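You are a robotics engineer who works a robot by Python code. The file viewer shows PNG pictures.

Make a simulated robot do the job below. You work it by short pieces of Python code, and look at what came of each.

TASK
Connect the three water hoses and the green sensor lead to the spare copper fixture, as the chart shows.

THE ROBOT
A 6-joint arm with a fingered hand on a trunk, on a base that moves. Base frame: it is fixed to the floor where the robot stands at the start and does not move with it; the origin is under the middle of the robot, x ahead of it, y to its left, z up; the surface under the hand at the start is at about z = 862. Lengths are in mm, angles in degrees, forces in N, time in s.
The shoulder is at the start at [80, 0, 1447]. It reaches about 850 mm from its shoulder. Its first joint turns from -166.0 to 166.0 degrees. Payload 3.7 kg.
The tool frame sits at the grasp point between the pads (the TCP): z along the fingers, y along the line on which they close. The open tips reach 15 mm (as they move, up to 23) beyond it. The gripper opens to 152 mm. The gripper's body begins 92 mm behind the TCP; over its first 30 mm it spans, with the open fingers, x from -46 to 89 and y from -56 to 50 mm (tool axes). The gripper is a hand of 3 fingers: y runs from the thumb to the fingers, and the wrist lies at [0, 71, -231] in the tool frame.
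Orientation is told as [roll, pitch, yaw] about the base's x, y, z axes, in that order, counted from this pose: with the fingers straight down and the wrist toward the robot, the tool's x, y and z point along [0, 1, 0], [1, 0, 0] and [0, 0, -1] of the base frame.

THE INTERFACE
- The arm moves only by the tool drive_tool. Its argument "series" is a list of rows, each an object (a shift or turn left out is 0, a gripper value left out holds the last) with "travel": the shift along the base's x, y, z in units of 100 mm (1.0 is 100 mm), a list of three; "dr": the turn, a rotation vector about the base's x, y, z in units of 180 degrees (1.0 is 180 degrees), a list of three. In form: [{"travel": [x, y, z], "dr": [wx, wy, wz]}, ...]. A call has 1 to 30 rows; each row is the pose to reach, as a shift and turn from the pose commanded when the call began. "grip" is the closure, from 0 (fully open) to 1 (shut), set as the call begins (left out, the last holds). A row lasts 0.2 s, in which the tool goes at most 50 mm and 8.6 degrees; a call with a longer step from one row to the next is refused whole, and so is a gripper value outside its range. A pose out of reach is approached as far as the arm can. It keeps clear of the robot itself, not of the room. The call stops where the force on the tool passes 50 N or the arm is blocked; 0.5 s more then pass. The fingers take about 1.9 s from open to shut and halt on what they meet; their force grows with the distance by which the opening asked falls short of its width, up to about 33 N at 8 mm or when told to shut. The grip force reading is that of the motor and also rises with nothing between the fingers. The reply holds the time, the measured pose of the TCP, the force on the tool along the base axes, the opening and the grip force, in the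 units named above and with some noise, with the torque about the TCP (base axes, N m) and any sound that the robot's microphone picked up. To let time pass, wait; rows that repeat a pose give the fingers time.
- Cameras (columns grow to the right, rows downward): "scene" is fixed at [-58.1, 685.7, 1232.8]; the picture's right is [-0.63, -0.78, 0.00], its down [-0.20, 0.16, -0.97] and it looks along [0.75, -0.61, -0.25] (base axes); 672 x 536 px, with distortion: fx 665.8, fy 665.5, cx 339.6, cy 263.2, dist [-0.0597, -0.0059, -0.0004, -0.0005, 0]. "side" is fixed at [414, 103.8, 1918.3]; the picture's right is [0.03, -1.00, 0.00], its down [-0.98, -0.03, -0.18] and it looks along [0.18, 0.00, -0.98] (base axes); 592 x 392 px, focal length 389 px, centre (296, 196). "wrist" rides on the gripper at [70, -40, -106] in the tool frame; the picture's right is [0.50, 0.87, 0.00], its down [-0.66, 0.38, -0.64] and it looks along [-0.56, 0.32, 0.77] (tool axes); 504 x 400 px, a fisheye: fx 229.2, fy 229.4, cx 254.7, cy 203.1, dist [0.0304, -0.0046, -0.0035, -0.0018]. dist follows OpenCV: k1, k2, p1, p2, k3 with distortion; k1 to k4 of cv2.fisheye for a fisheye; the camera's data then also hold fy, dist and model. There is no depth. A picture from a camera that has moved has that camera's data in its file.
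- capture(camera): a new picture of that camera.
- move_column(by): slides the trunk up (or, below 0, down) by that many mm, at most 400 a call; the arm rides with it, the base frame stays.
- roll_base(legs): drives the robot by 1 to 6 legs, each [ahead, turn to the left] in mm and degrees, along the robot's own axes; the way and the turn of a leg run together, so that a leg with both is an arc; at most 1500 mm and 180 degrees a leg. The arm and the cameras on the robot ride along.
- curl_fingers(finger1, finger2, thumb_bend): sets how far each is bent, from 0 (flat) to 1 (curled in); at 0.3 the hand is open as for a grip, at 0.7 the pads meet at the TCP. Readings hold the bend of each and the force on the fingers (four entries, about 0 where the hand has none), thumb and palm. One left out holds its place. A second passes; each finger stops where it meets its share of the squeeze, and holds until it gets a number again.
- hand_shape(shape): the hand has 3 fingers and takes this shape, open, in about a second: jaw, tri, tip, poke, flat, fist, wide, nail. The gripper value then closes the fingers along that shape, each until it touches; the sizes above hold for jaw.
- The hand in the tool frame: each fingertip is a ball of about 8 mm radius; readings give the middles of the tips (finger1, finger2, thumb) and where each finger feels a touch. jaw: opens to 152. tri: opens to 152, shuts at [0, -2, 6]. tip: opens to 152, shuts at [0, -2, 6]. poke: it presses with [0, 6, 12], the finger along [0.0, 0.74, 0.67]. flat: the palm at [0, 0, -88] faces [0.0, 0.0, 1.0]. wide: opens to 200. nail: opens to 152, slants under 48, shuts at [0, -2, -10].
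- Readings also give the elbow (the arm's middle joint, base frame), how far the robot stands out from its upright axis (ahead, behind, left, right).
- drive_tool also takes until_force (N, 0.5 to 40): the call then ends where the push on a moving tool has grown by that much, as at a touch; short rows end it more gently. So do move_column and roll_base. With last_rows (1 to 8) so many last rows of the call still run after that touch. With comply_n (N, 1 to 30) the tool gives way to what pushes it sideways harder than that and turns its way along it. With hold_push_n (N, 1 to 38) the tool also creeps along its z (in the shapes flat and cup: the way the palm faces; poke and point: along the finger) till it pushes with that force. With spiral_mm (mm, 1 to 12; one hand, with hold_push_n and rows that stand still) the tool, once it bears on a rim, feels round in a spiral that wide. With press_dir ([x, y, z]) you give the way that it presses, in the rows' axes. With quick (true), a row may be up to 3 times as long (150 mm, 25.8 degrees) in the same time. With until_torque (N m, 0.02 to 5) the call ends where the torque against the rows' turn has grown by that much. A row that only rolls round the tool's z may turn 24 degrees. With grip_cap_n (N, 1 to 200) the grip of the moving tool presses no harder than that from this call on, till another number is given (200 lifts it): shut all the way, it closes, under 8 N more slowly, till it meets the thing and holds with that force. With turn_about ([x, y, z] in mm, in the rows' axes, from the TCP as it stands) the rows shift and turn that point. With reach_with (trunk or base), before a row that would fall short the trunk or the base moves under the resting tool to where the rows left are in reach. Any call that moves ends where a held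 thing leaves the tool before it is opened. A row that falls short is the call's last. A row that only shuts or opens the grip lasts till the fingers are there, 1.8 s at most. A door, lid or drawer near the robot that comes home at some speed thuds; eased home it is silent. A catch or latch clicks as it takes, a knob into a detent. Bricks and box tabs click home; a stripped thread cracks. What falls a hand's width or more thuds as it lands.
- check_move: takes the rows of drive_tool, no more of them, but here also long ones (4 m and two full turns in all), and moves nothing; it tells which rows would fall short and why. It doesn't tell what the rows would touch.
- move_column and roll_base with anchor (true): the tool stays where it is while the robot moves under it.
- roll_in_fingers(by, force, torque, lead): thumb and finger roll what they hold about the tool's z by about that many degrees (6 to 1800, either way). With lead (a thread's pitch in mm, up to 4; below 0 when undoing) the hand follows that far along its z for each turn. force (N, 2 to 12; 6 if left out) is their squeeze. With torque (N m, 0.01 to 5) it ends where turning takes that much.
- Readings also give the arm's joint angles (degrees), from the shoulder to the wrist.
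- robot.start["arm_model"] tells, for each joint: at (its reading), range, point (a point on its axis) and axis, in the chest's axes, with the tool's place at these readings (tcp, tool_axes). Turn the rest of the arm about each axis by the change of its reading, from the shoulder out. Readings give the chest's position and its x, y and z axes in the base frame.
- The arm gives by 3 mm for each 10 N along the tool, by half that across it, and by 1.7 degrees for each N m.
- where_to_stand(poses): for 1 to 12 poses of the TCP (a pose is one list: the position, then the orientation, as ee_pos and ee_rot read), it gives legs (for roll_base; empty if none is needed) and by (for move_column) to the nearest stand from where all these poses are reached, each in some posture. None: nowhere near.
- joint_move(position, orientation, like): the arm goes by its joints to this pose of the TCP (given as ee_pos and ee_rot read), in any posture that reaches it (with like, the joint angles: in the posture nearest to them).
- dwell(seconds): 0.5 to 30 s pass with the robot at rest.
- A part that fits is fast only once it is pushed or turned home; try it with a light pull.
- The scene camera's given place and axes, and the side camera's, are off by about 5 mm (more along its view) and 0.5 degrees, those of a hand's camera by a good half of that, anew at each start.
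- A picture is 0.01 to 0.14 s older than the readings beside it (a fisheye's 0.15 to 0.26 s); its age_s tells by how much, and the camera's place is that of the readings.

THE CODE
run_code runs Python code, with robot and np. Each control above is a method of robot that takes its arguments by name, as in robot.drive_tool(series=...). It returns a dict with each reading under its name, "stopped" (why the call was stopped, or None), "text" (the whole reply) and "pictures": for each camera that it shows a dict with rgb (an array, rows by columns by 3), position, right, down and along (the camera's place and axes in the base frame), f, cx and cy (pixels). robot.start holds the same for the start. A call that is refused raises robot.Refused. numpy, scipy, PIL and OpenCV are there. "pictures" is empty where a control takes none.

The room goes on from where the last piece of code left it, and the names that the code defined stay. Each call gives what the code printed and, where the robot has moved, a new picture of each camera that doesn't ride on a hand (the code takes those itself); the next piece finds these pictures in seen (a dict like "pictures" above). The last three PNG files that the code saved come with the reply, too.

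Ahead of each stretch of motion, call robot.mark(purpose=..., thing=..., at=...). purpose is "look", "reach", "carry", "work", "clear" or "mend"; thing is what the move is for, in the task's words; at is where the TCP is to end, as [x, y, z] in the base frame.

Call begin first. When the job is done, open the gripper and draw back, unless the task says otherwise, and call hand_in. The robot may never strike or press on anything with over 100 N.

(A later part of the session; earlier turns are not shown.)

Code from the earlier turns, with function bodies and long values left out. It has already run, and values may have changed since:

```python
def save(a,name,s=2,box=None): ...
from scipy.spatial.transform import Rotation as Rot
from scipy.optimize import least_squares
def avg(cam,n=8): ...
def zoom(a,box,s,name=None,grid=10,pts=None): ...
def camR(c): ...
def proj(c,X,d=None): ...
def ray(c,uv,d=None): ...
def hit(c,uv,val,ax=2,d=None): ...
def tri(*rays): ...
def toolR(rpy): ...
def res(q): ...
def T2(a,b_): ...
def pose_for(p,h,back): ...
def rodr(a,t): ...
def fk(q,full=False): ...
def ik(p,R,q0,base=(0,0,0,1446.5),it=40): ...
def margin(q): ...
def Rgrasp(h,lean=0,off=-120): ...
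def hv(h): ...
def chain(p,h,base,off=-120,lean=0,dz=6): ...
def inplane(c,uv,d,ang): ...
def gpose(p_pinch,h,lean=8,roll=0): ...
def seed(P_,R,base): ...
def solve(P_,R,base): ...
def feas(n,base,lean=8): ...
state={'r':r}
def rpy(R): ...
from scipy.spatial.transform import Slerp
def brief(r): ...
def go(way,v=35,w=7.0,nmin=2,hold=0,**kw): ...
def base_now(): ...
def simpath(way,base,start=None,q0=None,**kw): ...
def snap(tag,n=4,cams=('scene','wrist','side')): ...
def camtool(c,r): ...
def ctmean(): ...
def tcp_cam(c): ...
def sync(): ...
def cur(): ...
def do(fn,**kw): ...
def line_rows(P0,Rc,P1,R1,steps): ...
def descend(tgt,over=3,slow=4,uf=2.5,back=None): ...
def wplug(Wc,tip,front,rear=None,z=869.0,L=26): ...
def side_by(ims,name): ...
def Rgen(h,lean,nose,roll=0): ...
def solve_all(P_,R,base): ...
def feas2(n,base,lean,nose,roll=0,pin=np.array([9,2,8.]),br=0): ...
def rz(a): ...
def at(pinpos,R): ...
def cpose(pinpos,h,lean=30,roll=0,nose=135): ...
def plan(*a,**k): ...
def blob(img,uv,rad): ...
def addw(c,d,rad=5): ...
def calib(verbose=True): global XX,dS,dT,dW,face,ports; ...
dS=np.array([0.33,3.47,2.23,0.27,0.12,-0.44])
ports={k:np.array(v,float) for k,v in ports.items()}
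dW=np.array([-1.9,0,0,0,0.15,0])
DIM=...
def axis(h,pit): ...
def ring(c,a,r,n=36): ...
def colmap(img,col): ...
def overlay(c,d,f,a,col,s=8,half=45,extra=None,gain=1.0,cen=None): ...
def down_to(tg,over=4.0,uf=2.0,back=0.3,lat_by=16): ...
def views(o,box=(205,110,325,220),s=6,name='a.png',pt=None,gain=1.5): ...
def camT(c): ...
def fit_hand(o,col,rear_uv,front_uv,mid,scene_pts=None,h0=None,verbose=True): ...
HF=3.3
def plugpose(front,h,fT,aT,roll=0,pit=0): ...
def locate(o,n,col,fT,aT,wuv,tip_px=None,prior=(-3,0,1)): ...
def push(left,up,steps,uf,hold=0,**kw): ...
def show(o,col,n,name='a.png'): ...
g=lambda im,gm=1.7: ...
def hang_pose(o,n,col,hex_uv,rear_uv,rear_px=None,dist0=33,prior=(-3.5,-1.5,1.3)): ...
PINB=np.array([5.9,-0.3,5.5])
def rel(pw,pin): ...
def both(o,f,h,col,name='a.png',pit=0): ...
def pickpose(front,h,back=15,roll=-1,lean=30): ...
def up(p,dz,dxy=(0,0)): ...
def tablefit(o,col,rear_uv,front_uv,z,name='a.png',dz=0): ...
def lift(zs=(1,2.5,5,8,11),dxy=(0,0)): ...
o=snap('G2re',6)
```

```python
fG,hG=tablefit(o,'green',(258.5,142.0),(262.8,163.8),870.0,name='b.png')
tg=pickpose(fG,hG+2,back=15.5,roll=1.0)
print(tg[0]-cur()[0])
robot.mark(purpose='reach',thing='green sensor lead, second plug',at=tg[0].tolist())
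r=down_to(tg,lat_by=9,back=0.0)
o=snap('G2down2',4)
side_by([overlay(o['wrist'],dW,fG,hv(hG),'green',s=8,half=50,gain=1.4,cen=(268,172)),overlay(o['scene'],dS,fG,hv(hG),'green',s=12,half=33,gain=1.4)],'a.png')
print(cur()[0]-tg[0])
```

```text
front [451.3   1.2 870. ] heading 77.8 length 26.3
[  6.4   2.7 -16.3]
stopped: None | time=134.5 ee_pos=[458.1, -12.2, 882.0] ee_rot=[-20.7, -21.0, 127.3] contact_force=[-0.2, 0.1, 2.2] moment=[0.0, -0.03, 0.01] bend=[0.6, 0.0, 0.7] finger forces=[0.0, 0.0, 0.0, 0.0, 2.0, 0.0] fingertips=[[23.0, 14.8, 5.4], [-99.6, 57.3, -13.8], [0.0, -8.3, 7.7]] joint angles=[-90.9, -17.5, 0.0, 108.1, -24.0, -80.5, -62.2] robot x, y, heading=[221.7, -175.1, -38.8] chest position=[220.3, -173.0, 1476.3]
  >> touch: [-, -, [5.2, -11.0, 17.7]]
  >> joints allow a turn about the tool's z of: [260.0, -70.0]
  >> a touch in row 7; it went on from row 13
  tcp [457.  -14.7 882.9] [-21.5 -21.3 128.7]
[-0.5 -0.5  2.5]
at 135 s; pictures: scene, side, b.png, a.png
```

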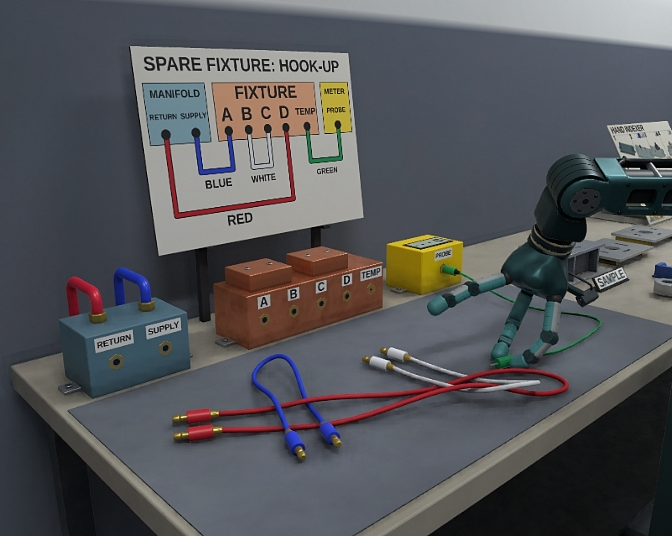

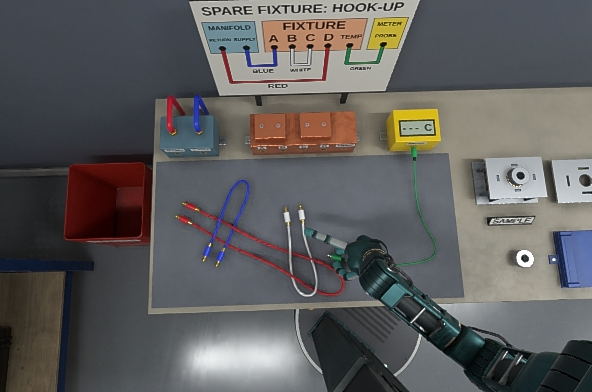

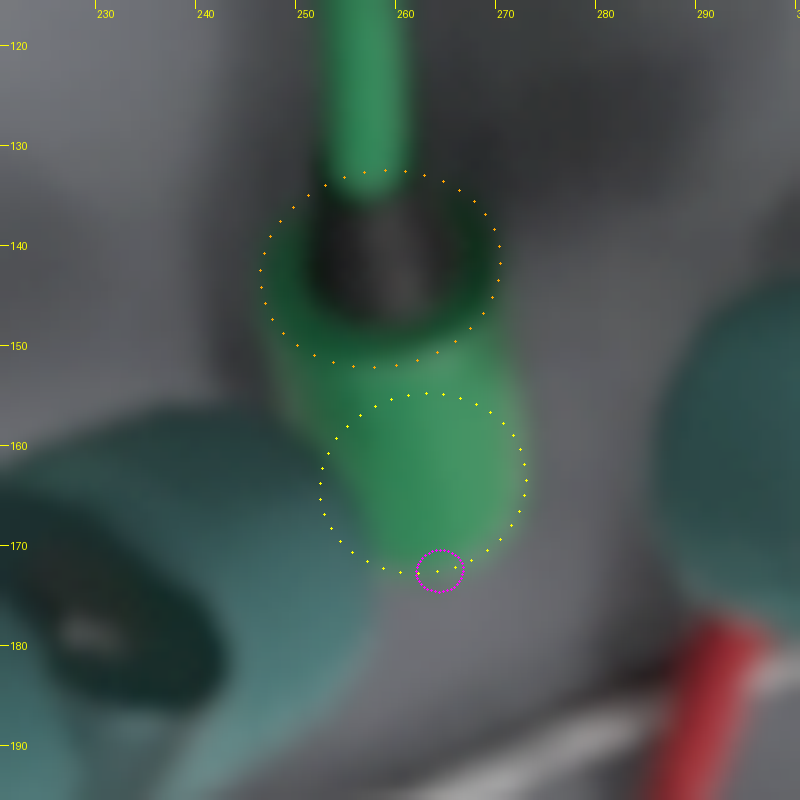

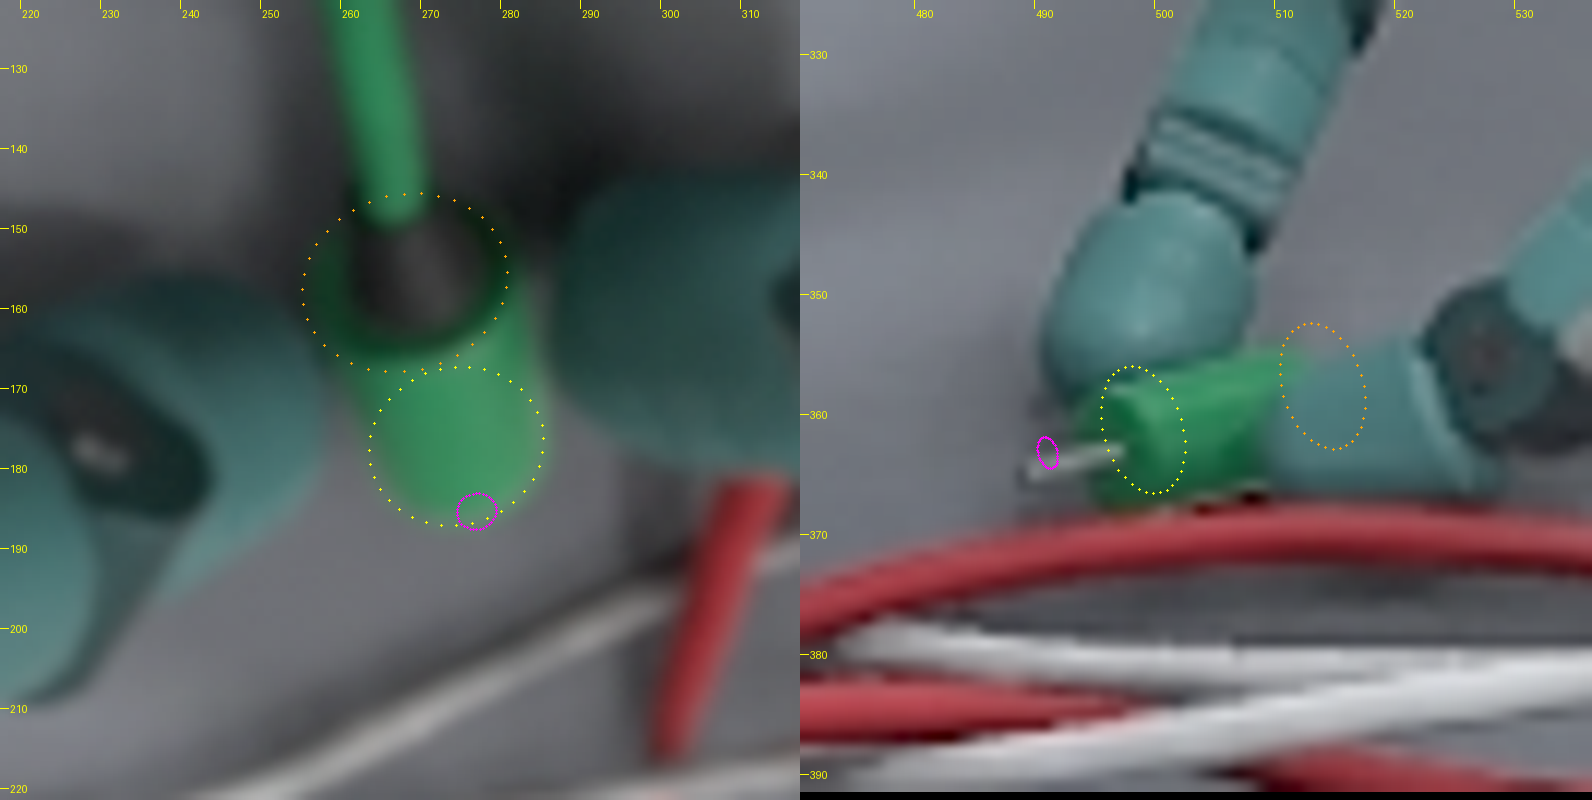

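```python
r=do('curl_fingers',finger1=0.66)
o=snap('G2grip2',4)
views(o,name='a.png')
def angles():
    r=state['r'];P_,R_=cur();out=[]
    for i in (0,2):
        if r['touch'][i] is not None:
            v=R_@(np.array(r['touch'][i])-np.array(r['fingertips'][i])); out.append((round(np.degrees(np.arcsin(-v[2]/np.linalg.norm(v)))),round(np.linalg.norm(v),1)))
    return out
print(angles())
```

```text
stopped: None | time=135.8 ee_pos=[457.6, -10.6, 881.7] ee_rot=[-20.8, -21.1, 127.4] contact_force=[0.0, 0.8, 2.5] mean force=[0.04, -1.0, 3.37] moment=[-0.01, 0.0, -0.02] bend=[0.66, 0.0, 0.67] finger forces=[7.0, 0.1, 0.1, 0.1, 8.5, 0.1] fingertips=[[13.2, 8.3, 7.4], [-99.6, 57.3, -13.8], [0.2, -13.0, 4.8]] joint angles=[-91.0, -17.5, 0.0, 108.1, -24.0, -80.5, -62.2] robot x, y, heading=[221.7, -175.1, -38.8] chest position=[220.7, -172.4, 1476.9]
  >> touch: [[12.8, 2.7, 9.0], -, [3.4, -9.8, 8.5]]
  tcp [458.  -11.8 881.8] [-21.5 -21.3 128.8]
[(34, np.float64(5.8)), (32, np.float64(5.8))]
at 136 s; pictures: scene, side, a.png
```

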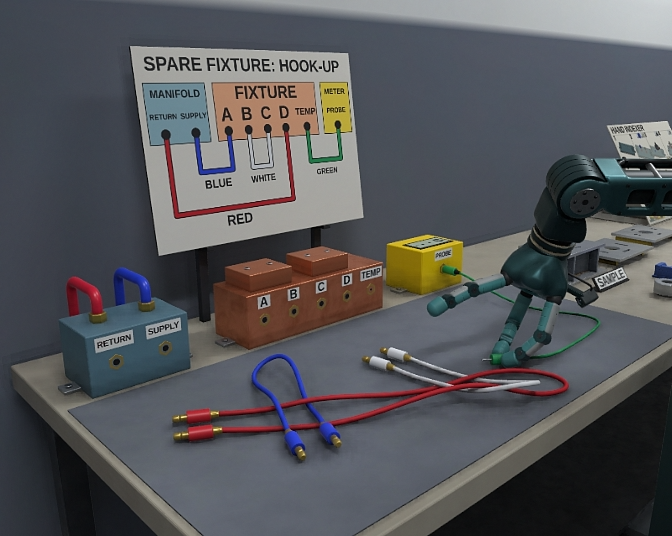

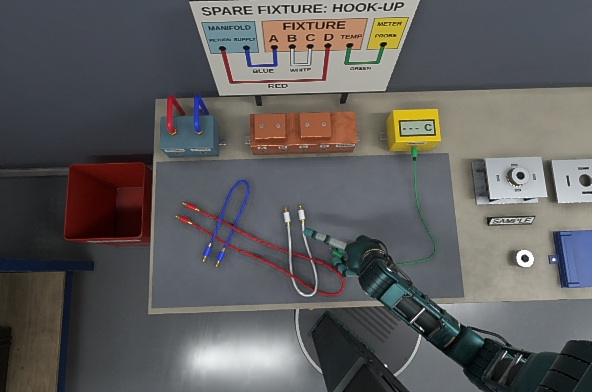

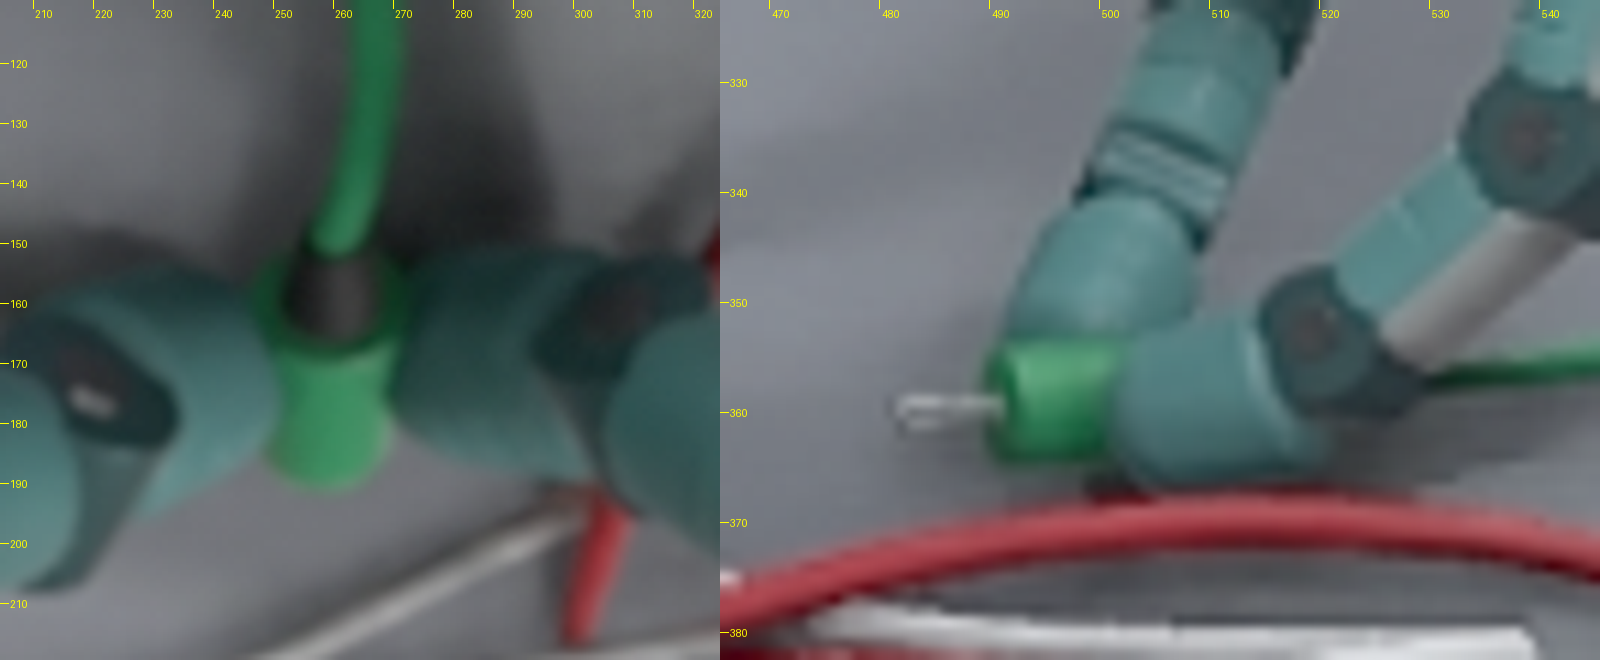

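```python
robot.mark(purpose='carry',thing='green sensor lead, second plug to TEMP',at=[725,-30,910])
r=lift((1,2.5,5,8,11))
o=snap('G2lift2',6)
views(o,name='a.png');print(angles())
```

```text
stopped: None | time=137.4 ee_pos=[457.7, -11.4, 892.5] ee_rot=[-20.9, -21.0, 127.3] contact_force=[0.3, 0.2, -0.2] moment=[-0.03, -0.01, -0.01] bend=[0.68, 0.0, 0.63] finger forces=[6.8, 0.0, 0.0, 0.0, 7.2, 0.0] fingertips=[[10.7, 6.1, 4.6], [-99.6, 57.3, -13.8], [0.0, -15.8, 3.0]] joint angles=[-91.2, -17.8, 0.0, 110.5, -23.9, -82.6, -62.8] robot x, y, heading=[221.7, -175.1, -38.8] chest position=[220.6, -173.2, 1476.8]
  >> touch: [[11.0, 0.8, 6.6], -, [3.1, -10.3, 3.8]]
  >> joints allow a turn about the tool's z of: [260.0, -70.0]
  tcp [456.9 -14.7 893.2] [-21.5 -21.3 128.7]
[(42, np.float64(5.7)), (-2, np.float64(6.4))]
at 137 s; pictures: scene, side, a.png
```

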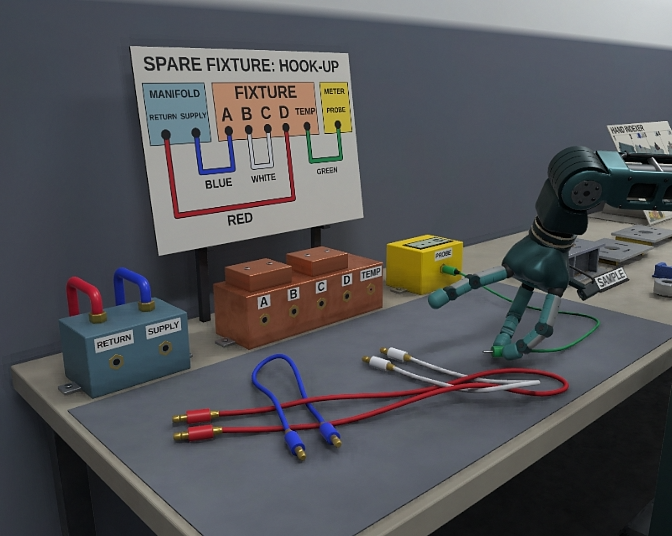

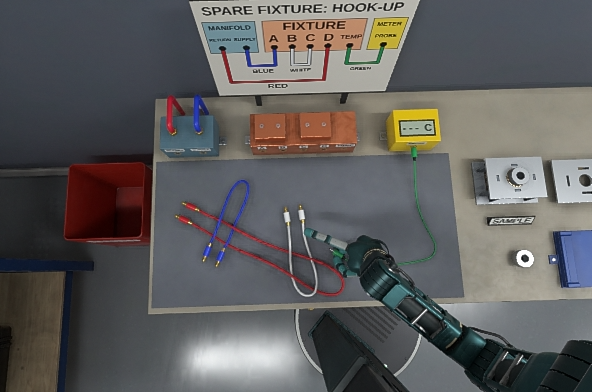

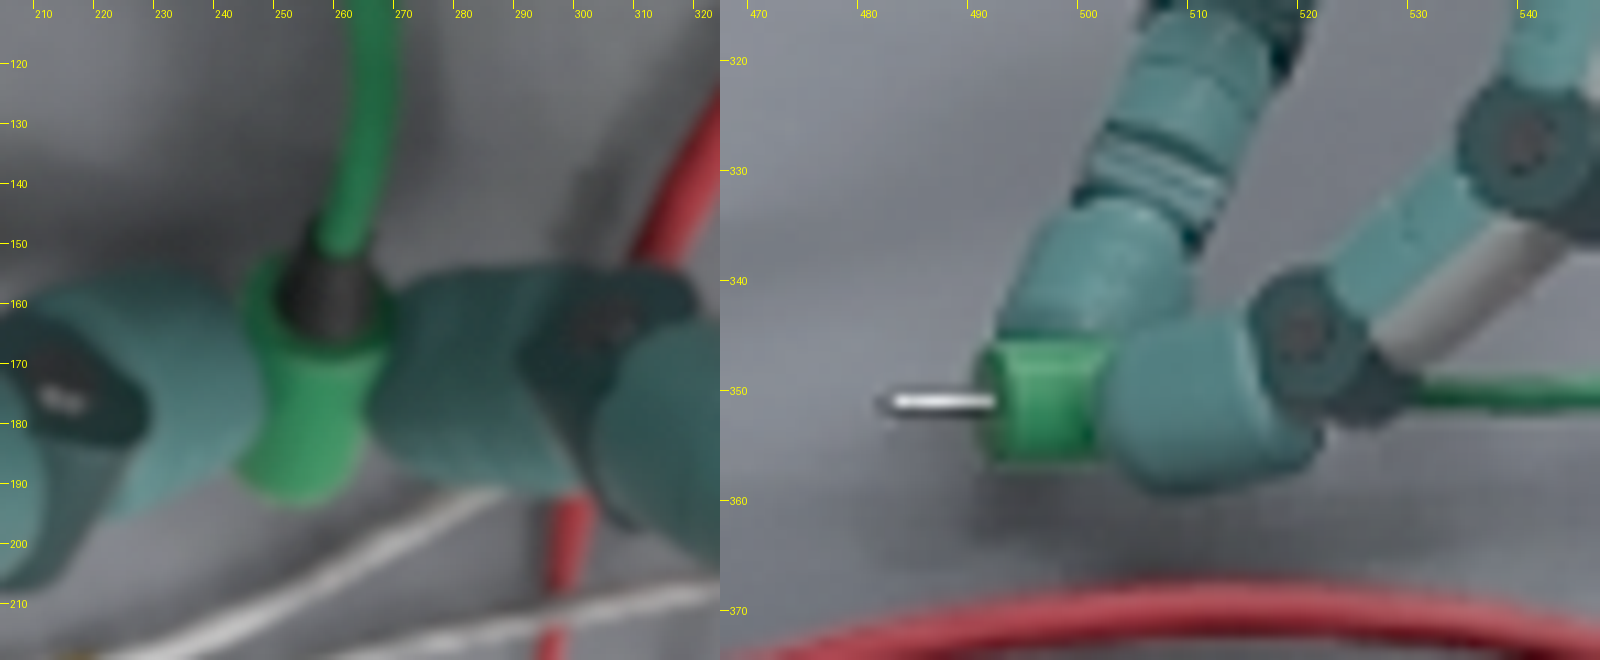

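```python
fT,aT,q=fit_hand(o,'green',np.array([257.3,161.0]),np.array([254.2,183.7]),(6.2,-4.7,5.0),[(13.5,np.array([482.2,351.0])),(0,np.array([492.3,351.2]))])
show(o,'green','TEMP')
def prepose(n,col,gap=20,roll=0,pit=0,off=(-3.6,-1.5,1.3),h=None):
    return plugpose(ports[n]+np.array(off)-hv(HF)*(DIM[col]['n']+gap),HF if h is None else h,fT,aT,roll,pit)
tg=prepose('TEMP','green'); print(tg[0],rpy(tg[1]))
def tipsw(pose,r=None):
    r=r or state['r']; return [np.round(pose[0]+pose[1]@np.array(t),1) for t in r['fingertips']]
print(tipsw(tg)); print(tipsw(prepose('TEMP','green',gap=-13.5)))
print(simpath([tg],base_now()))
```

```text
front [464.   -4.2 883.1] head 61.0 pitch 1.6 off [ 1.8  3.3 -3.1] tool [-7.3 -0.2 14.4] [-0.819, 0.363, 0.444] rms 0.92 pinch behind front 16.9
[692.3 -28.  910.5] [-20.3 -20.   70.6]
[array([687.2, -17.2, 905. ]), array([788.4, -22. , 974.7]), array([688.7, -41.4, 902.5])]
[array([720.6, -15.3, 905. ]), array([821.9, -20. , 974.7]), array([722.1, -39.5, 902.5])]
([32, 30, 27, 25, 22, 20, 18, 16, 15, 15], array([-71.4,  16.7,  76.2, -25.8, -99.6, -30.1]))
at 137 s; pictures: a.png
```

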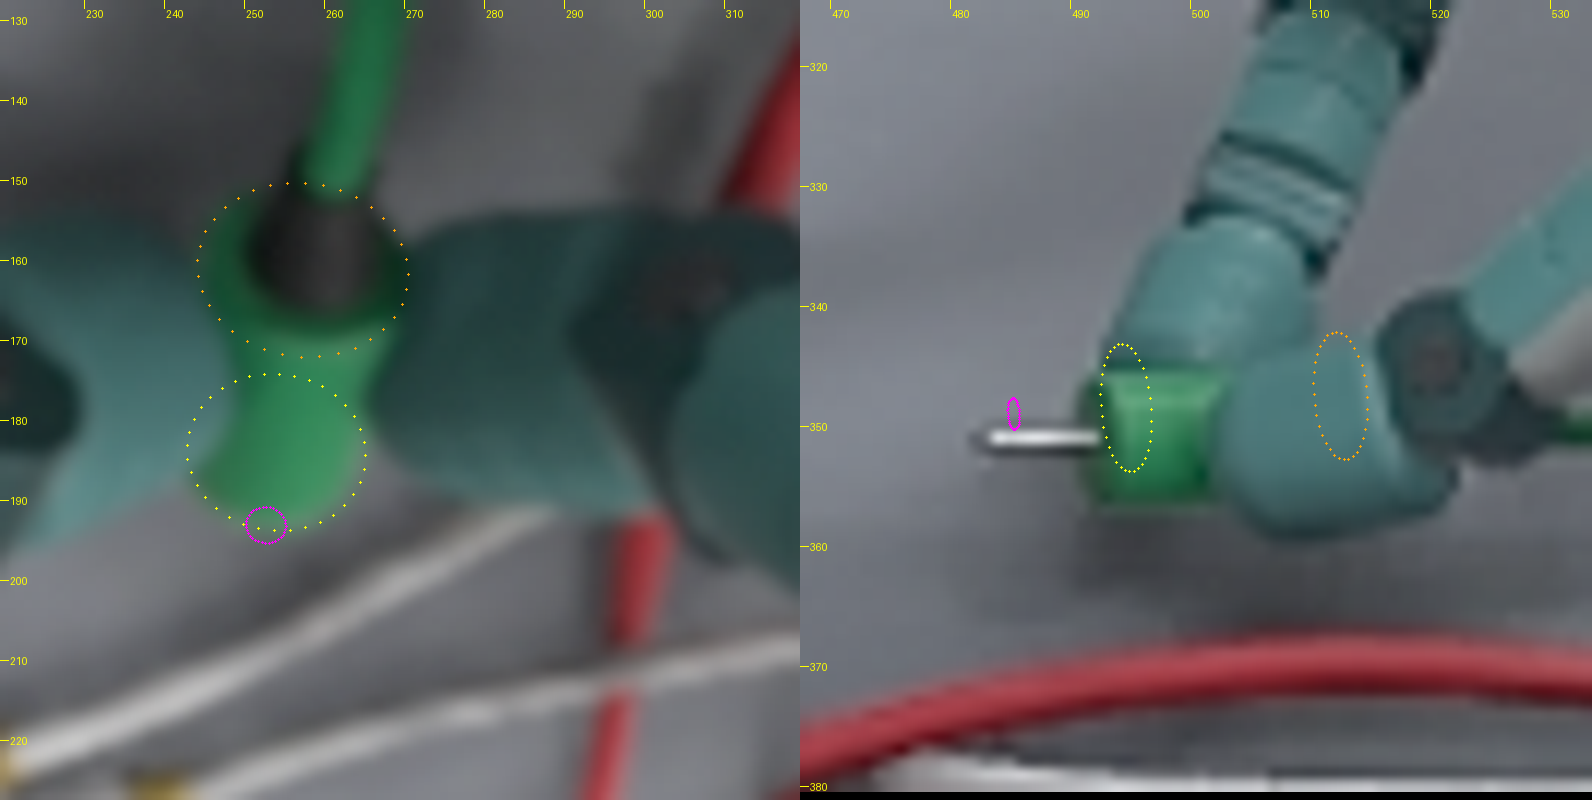

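```python
Pc,Rc_=cur()
def mid(a,b,f,dz=0,dxy=(0,0)):
    R=Slerp([0,1],Rot.from_matrix([a[1],b[1]]))(f).as_matrix(); return (a[0]*(1-f)+b[0]*f+np.array([dxy[0],dxy[1],dz]),R)
way=[mid((Pc,Rc_),tg,0.45,12,(-15,0)),mid((Pc,Rc_),tg,0.9,4,(-10,0)),tg]
print(simpath(way,base_now(),v=24))
robot.mark(purpose='carry',thing='green sensor lead, second plug to TEMP',at=tg[0].tolist())
r=go(way,v=24,w=6)
o=snap('preTEMP',6)
show(o,'green','TEMP')
```

```text
([31, 28, 24, 21, 19, 17, 16, 15, 14, 14, 15], array([-71.4,  16.7,  76.2, -25.8, -99.6, -30.1]))
stopped: None | time=140.4 ee_pos=[696.1, -25.5, 908.5] ee_rot=[-19.4, -19.6, 68.9] contact_force=[0.1, -0.2, -0.5] moment=[0.03, 0.0, -0.01] bend=[0.68, 0.0, 0.63] finger forces=[6.7, 0.0, 0.0, 0.1, 7.2, 0.0] fingertips=[[10.7, 6.1, 4.6], [-99.6, 57.3, -13.8], [0.0, -15.8, 3.0]] joint angles=[-71.4, 18.4, 0.0, 73.3, -25.1, -99.9, -28.6] robot x, y, heading=[221.7, -175.1, -38.8] chest position=[220.9, -172.8, 1476.8]
  >> touch: [[9.4, 1.2, 4.7], -, [3.8, -11.1, 4.6]]
  >> joints allow a turn about the tool's z of: [200.0, -130.0]
  tcp [694.4 -25.6 908.3] [-20.1 -19.9  70.2]
at 140 s; pictures: scene, side, a.png
```

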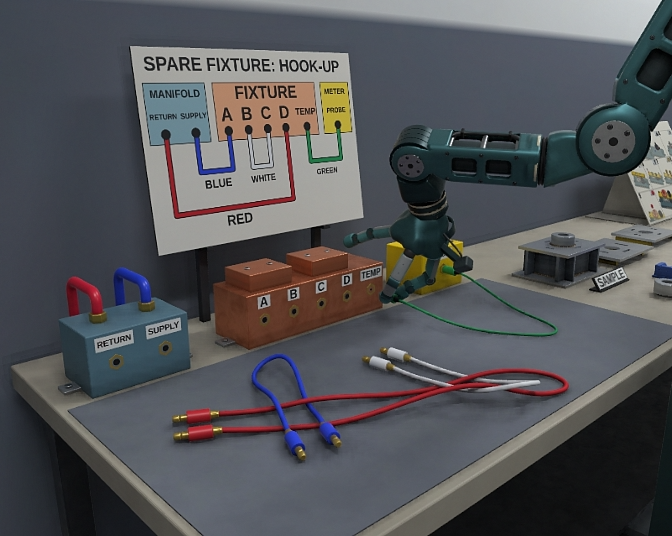

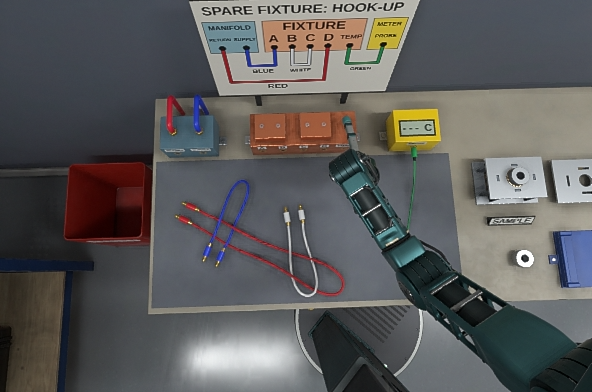

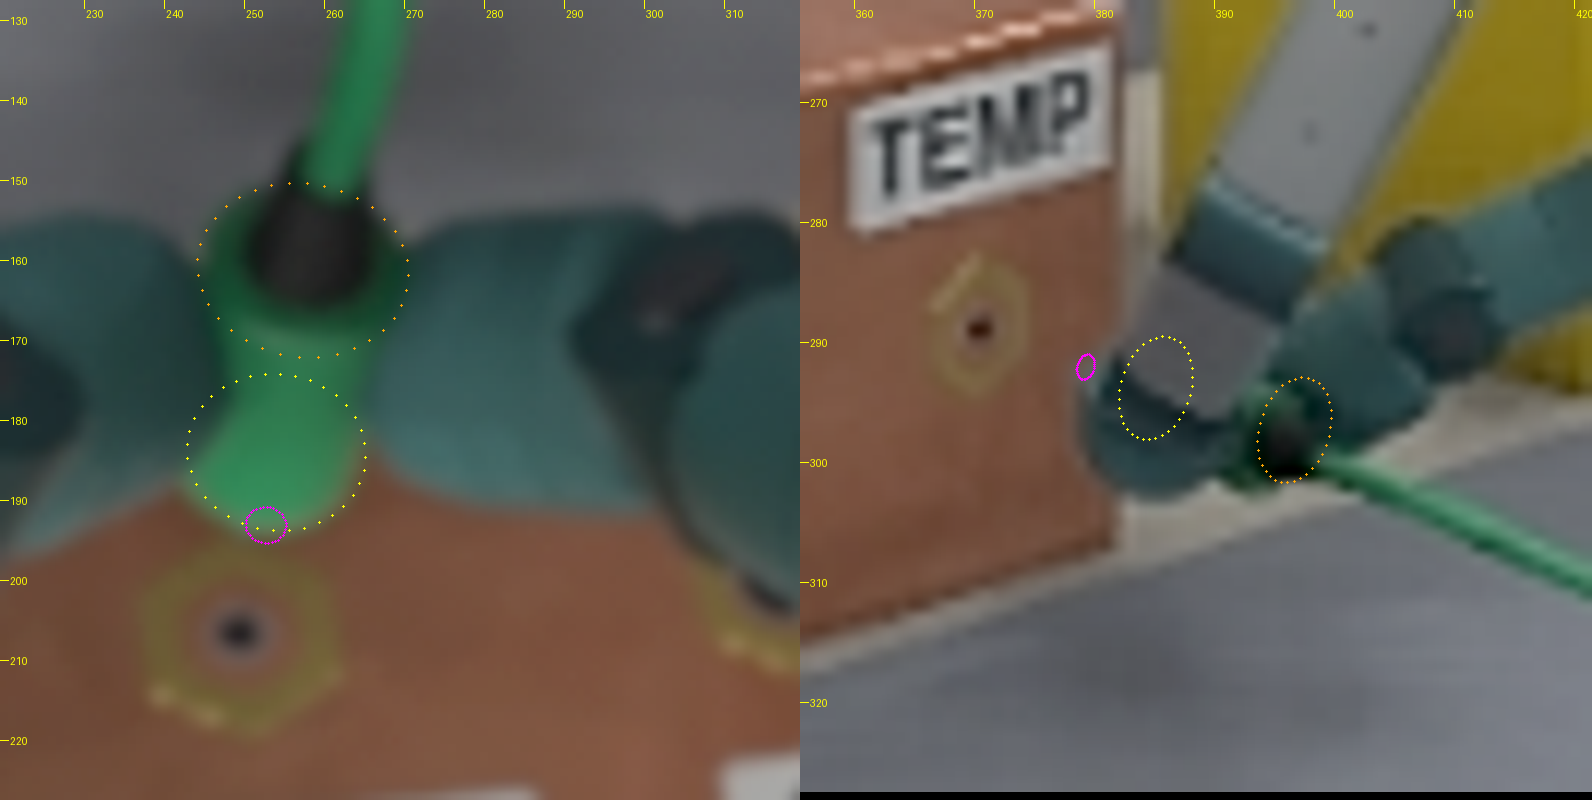

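```python
fT,aT,q=fit_hand(o,'green',np.array([257.2,160.6]),np.array([252.7,184.4]),(6.2,-4.7,5.0),[(-26,np.array([394.3,298.0])),(-36,np.array([398.6,299.8]))])
wuv=blob(o['wrist']['rgb'],(249.3,206.6),4.0);print(wuv)
def locate2(o,n,col,wuv,spts,prior=(-3,0,1)):
    D=DIM[col];c=o['wrist'];P_,R_=tcp_cam(c);f=P_+R_@fT;a=R_@aT;T=f+a*D['n']
    def res(P):
        off=ports[n]-P
        R=[(proj(c,P,dW)[0]-wuv)/.4,(P-ports[n]-prior)/np.array([3,4,2.5])]
        for s_,uv in spts: R.append((proj(o['scene'],f+a*s_+off,dS)[0]-uv)/.6)
        return np.concatenate(R)
    s=least_squares(res,ports[n]); P=s.x; e=P-T
    print('port',P,'vs map',P-ports[n],'ahead %.1f left %.1f up %.1f'%(e@hv(HF),e@hv(HF+90),e[2]),'plug head %.1f pitch %.1f'%(np.degrees(np.arctan2(a[1],a[0])),np.degrees(np.arcsin(a[2]))),s.fun.round(1))
    return P,np.array([e@hv(HF),e@hv(HF+90),e[2]])
Pp,e=locate2(o,'TEMP','green',wuv,[(-36,np.array([398.6,299.8]))])
P_,R_=tcp_cam(o['wrist']);f=P_+R_@fT;a=R_@aT
side_by([overlay(o['wrist'],dW,f,a,'green',gain=1.4,s=12,half=40,cen=(255,183),extra=[(Pp,2,'cyan'),(f-a*36,3.4,'white')]),overlay(o['scene'],dS,f+ports['TEMP']-Pp,a,'green',s=14,half=22,gain=1.4,extra=[(f+ports['TEMP']-Pp-a*36,3.4,'white')])],'a.png')
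```

```text
front [706.2 -27.3 898.5] head 1.0 pitch 1.0 off [ 2.8  3.5 -1.3] tool [-7.5 -1.1 13.4] [-0.842, 0.34, 0.42] rms 0.65 pinch behind front 16.3
[249.4 206.6]
port [736.9 -26.6 900.7] vs map [-4.8 -1.5  1.9] ahead 17.2 left -0.5 up 1.9 plug head 1.0 pitch 1.0 [-0.   0.2 -0.6 -0.4  0.4  0.2 -0.6]
at 140 s; pictures: a.png
```

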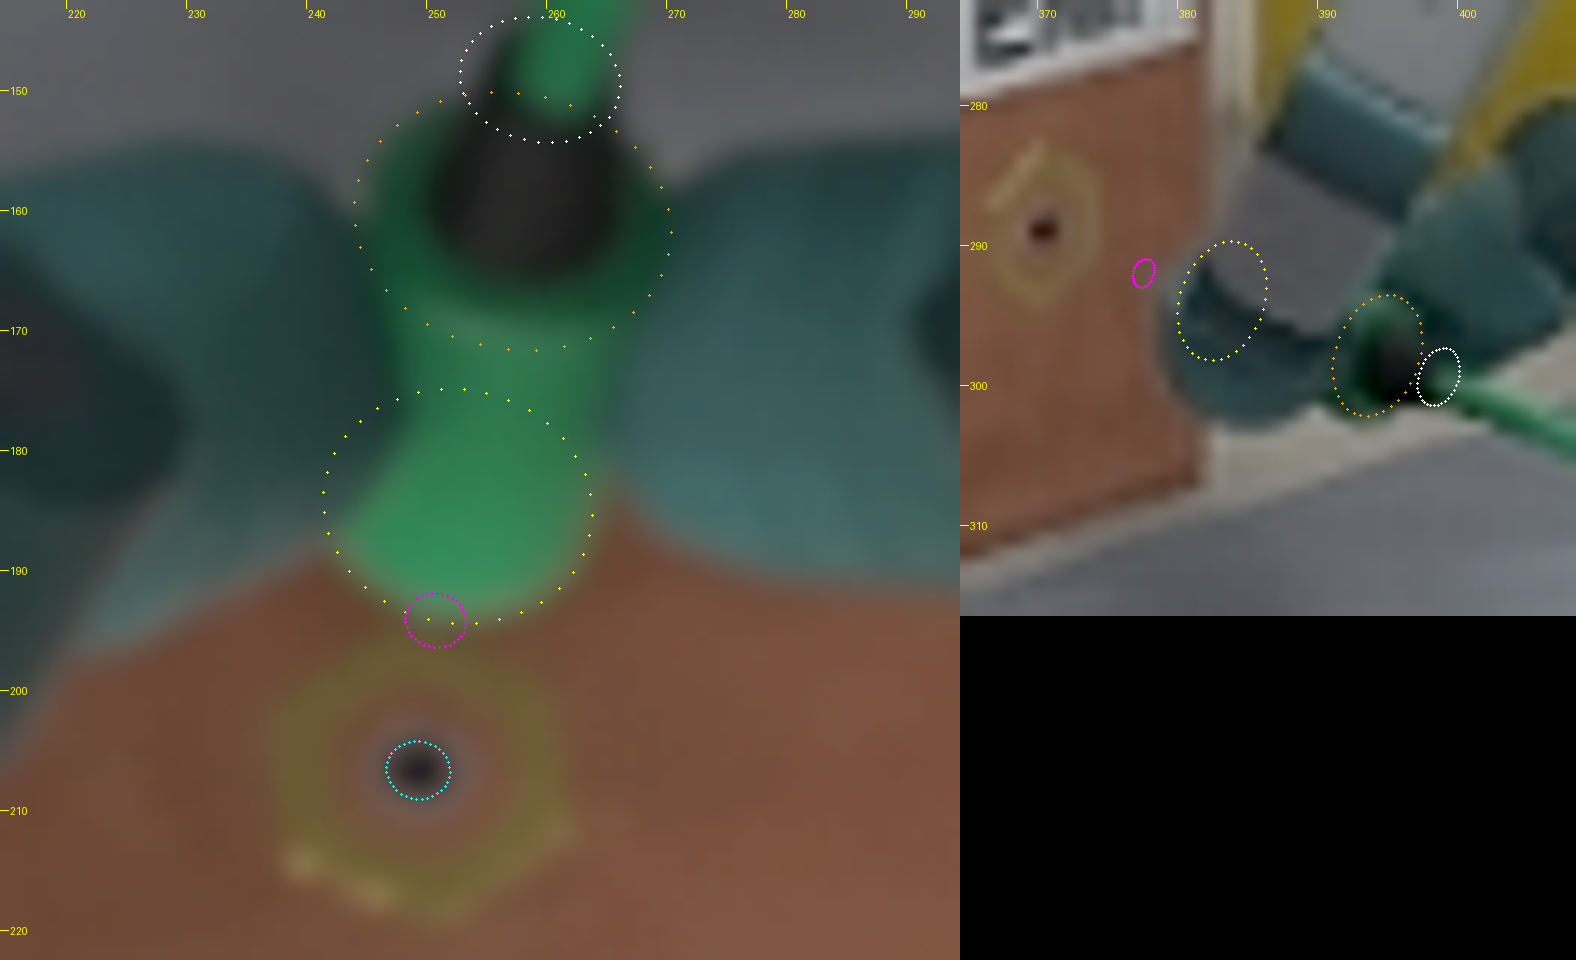

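```python
def insert(Pp,col,depth,uf,roll=0,pit=0,lead=7,step=1.2,h=None):
    n_=DIM[col]['n']; P0_,Rc=cur(); hh=HF if h is None else h
    P1,R1=plugpose(Pp-hv(HF)*n_,hh,fT,aT,roll,pit); rv=Rot.from_matrix(R1@Rc.T).as_rotvec()
    gap=(Pp-(P0_+Rc@(fT+aT*n_)))@hv(HF)
    ss=[-lead-(gap-lead)*0.5,-lead,-lead/2]+list(np.arange(-2,depth+.01,step)); rows=[]
    T0_=P0_+Rc@(fT+aT*n_)
    for i,s_ in enumerate(ss):
        f_=min(1,(i+1)/2); R=Rot.from_rotvec(rv*f_).as_matrix()@Rc
        lat=(T0_-Pp)-hv(HF)*((T0_-Pp)@hv(HF)); T=Pp+hv(HF)*s_+lat*(1-f_)
        rows.append({'travel':((T-R@(fT+aT*n_)-P0_)/100).tolist(),'dr':(rv*f_/np.pi).tolist()})
    r=do('drive_tool',series=rows,until_force=uf)
    P_,R_=cur(); print('tip depth',(P_+R_@(fT+aT*n_)-Pp)@hv(HF)); return r
robot.mark(purpose='work',thing='green sensor lead, plug into TEMP',at=plugpose(Pp,HF,fT,aT)[0].tolist())
r=insert(Pp,'green',13,4.0)
o=snap('inTEMP',6)
show(o,'green','TEMP')
```

```text
stopped: stopped in row 16: the force on the tool changed by as much as was asked; the commanded pose now lies on the row's line, as far along as the tool got | time=144.2 ee_pos=[719.7, -24.0, 912.0] ee_rot=[-18.8, -19.5, 70.9] contact_force=[-0.5, -0.9, -0.1] moment=[-0.01, 0.01, 0.0] bend=[0.69, 0.0, 0.63] finger forces=[6.2, 0.0, 0.0, 0.0, 6.9, 0.0] fingertips=[[10.4, 5.8, 4.6], [-99.6, 57.3, -13.8], [0.0, -15.8, 3.0]] joint angles=[-69.2, 22.3, 0.0, 68.1, -25.1, -97.1, -32.3] robot x, y, heading=[221.7, -175.1, -38.8] chest position=[220.9, -173.1, 1476.8]
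  >> touch: [[9.4, 1.3, 5.6], -, [2.4, -11.3, 5.9]]
  >> joints allow a turn about the tool's z of: [210.0, -120.0]
  >> stopped in row 16: the force on the tool changed by as much as was asked; the commanded pose now lies on the row's line, as far along as the tool got
  tcp [717.9 -24.5 911.4] [-19.3 -19.9  72.2]
tip depth 6.205362804097865
at 144 s; pictures: scene, side, a.png
```

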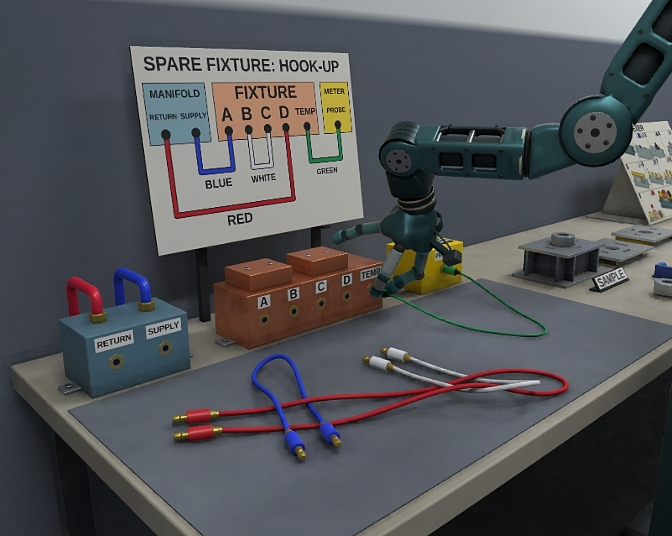

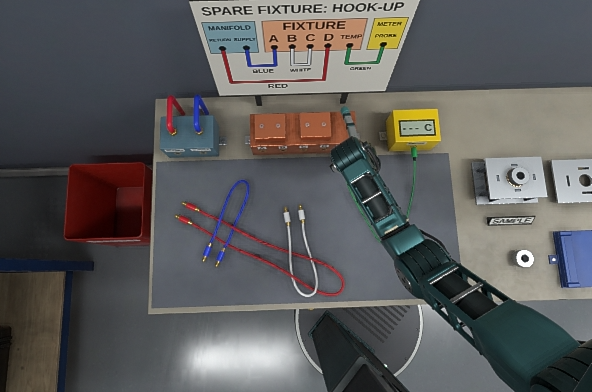

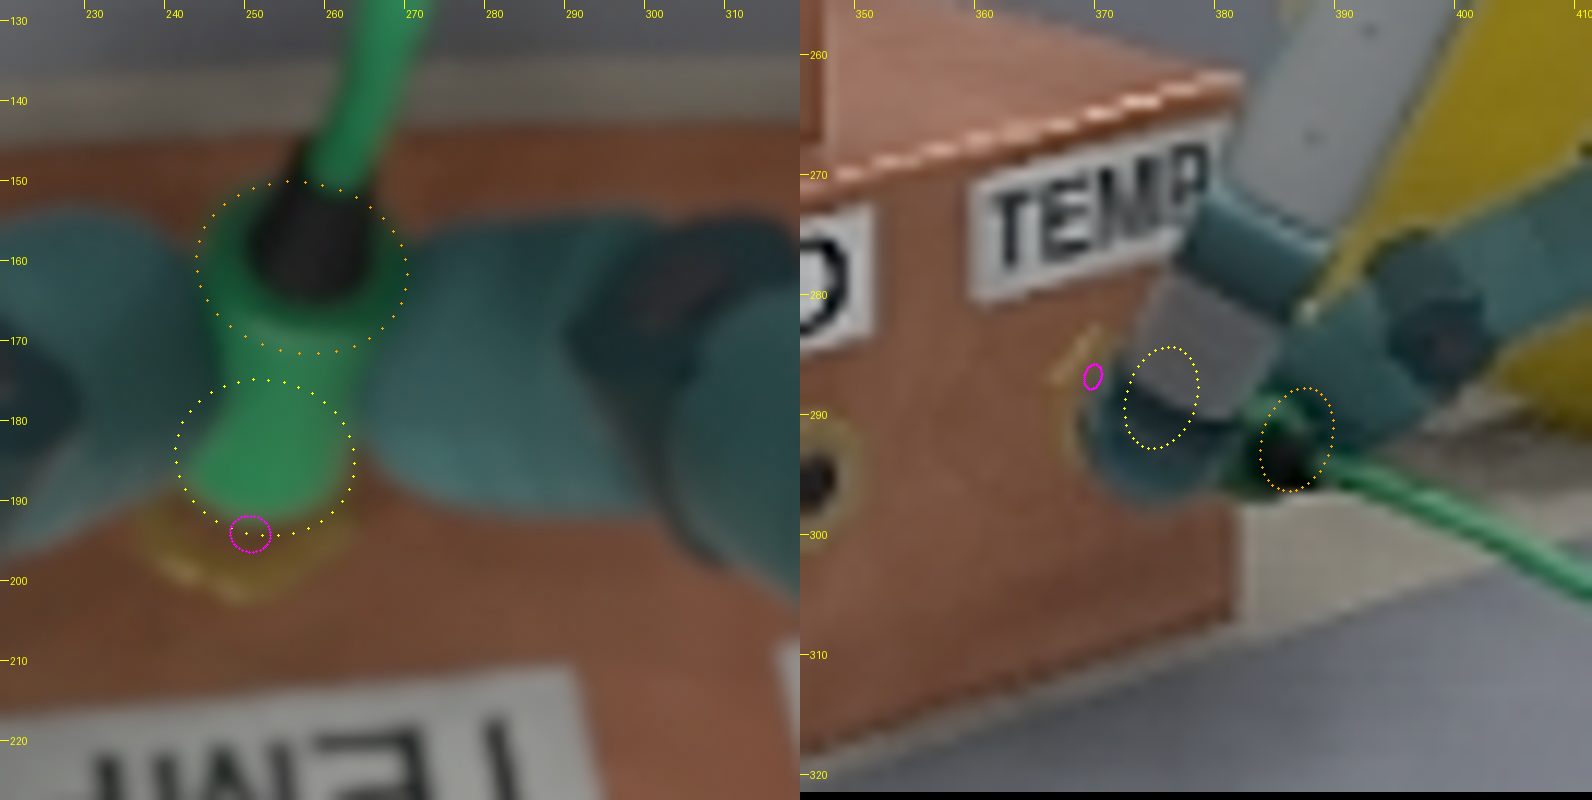

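```python
Pb=cur()[0].copy()
r=push(0,-0.5,list(np.arange(1.5,10.6,1.0)),None,hold=1)
print('moved',(cur()[0]-Pb)@hv(HF),angles())
o=snap('inTEMP2',6)
show(o,'green','TEMP')
```

```text
stopped: None | time=146.5 ee_pos=[728.6, -24.1, 911.3] ee_rot=[-18.4, -19.5, 70.9] contact_force=[-6.0, -1.6, 3.6] moment=[-0.02, 0.09, -0.01] bend=[0.7, 0.0, 0.63] finger forces=[6.1, 0.0, 0.0, 0.0, 6.2, 0.0] fingertips=[[9.7, 5.5, 3.7], [-99.6, 57.3, -13.8], [0.0, -15.2, 2.3]] joint angles=[-68.5, 24.3, 0.0, 64.7, -25.0, -95.8, -32.6] robot x, y, heading=[221.7, -175.1, -38.8] chest position=[218.5, -172.7, 1477.2]
  >> touch: [[8.7, 0.2, 7.7], -, [2.3, -10.9, 5.1]]
  >> joints allow a turn about the tool's z of: [210.0, -120.0]
  tcp [727.4 -23.4 912.1] [-19.1 -19.8  72.3]
moved 9.638950257408295 [(49, np.float64(6.7)), (18, np.float64(5.6))]
at 147 s; pictures: scene, side, a.png
```

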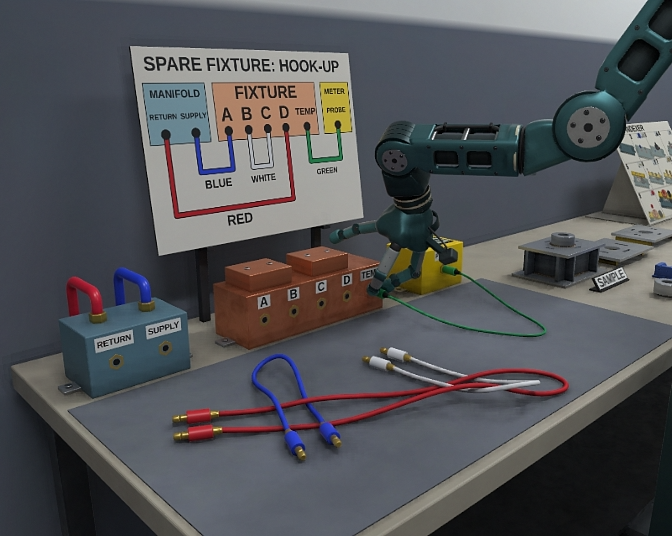

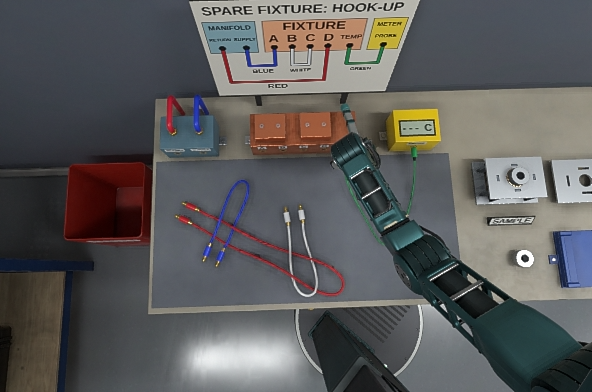

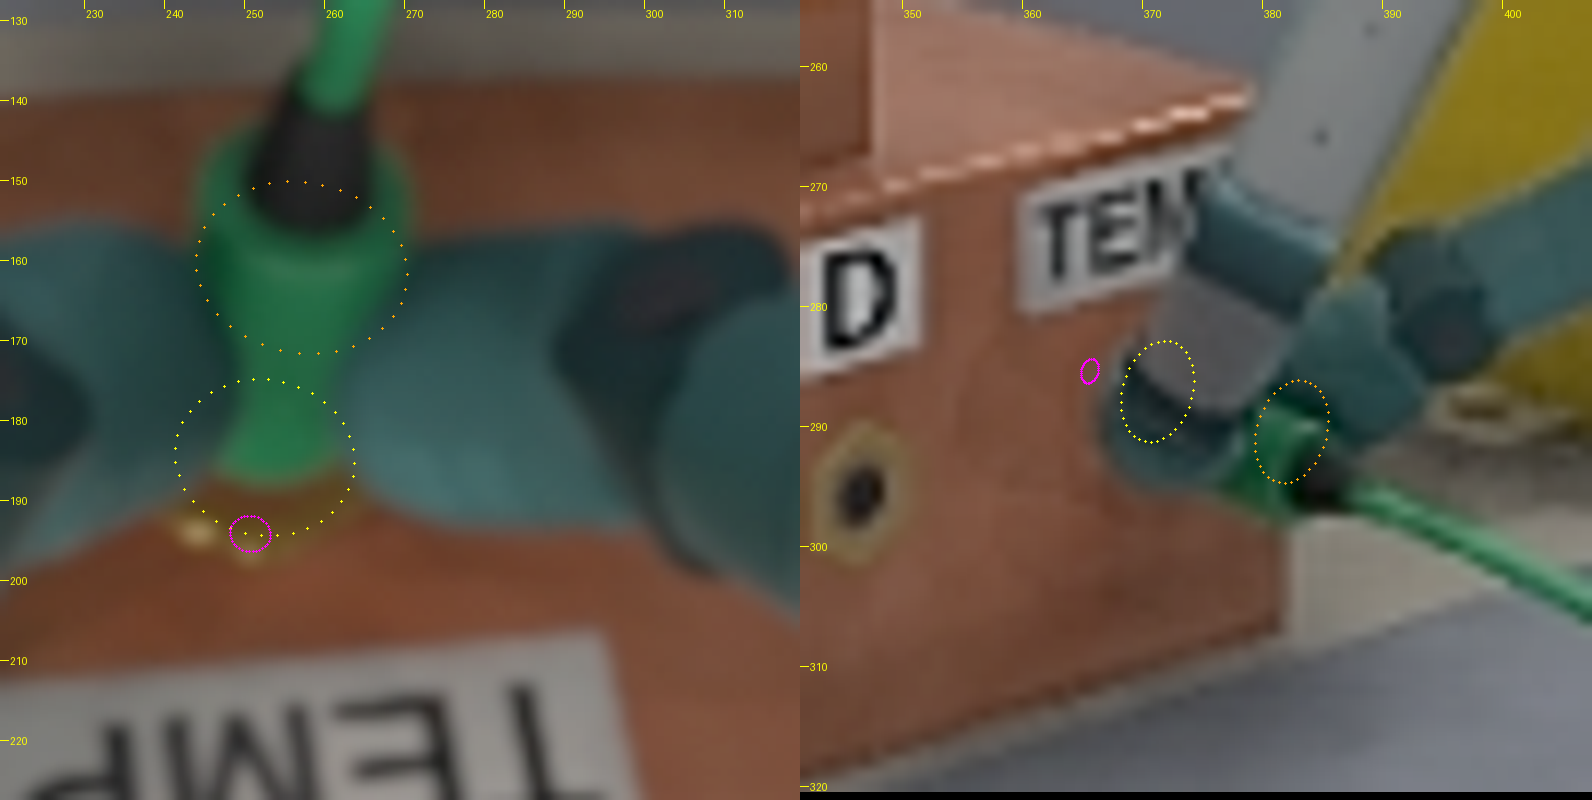

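```python
Rw=Rgen(HF,30,135,0)
tgp=Pp-axis(HF,7)*(32+8.5)
tg=(tgp-Rw@PINB,Rw)
robot.mark(purpose='work',thing='green sensor lead, plug into TEMP',at=tg[0].tolist())
r=do('curl_fingers',finger1=0.585,thumb_bend=0.62)
Pc,Rc_=cur()
print(tg[0]-Pc)
r=go([mid((Pc,Rc_),tg,0.55,3),tg],v=9,w=5)
o=snap('behindTEMP',6)
views(o,name='a.png',pt=Pp-hv(HF)*20)
```

```text
stopped: None | time=147.8 ee_pos=[731.7, -24.8, 910.6] ee_rot=[-18.7, -19.6, 70.9] contact_force=[0.2, -0.3, 0.4] mean force=[-1.33, -0.46, 0.89] moment=[0.03, 0.0, 0.0] bend=[0.58, 0.0, 0.62] finger forces=[0.0, 0.1, 0.1, 0.1, 0.0, 0.1] fingertips=[[27.1, 16.0, 6.2], [-99.6, 57.3, -13.8], [-0.4, -22.9, 5.5]] joint angles=[-68.5, 24.5, 0.0, 64.4, -25.1, -95.4, -32.3] robot x, y, heading=[221.7, -175.1, -38.8] chest position=[222.0, -173.0, 1477.0]
  tcp [730.3 -23.4 910.5] [-19.4 -19.9  72.1]
[-32.3  -9.4  -7.8]
stopped: None | time=149.2 ee_pos=[696.6, -35.0, 902.3] ee_rot=[-21.2, -20.1, 51.2] contact_force=[0.5, -0.1, -0.1] moment=[0.0, 0.02, 0.0] bend=[0.58, 0.0, 0.62] finger forces=[0.0, 0.0, 0.1, 0.1, 0.1, 0.0] fingertips=[[27.1, 16.0, 6.2], [-99.6, 57.3, -13.8], [-0.4, -22.9, 5.5]] joint angles=[-72.9, 21.3, 0.0, 66.9, -22.4, -103.5, -8.3] robot x, y, heading=[221.7, -175.1, -38.8] chest position=[220.1, -173.3, 1476.1]
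  >> joints allow a turn about the tool's z of: [180.0, -150.0]
  tcp [696.7 -32.5 901.5] [-22.1 -20.4  52.6]
at 149 s; pictures: scene, side, a.png
```

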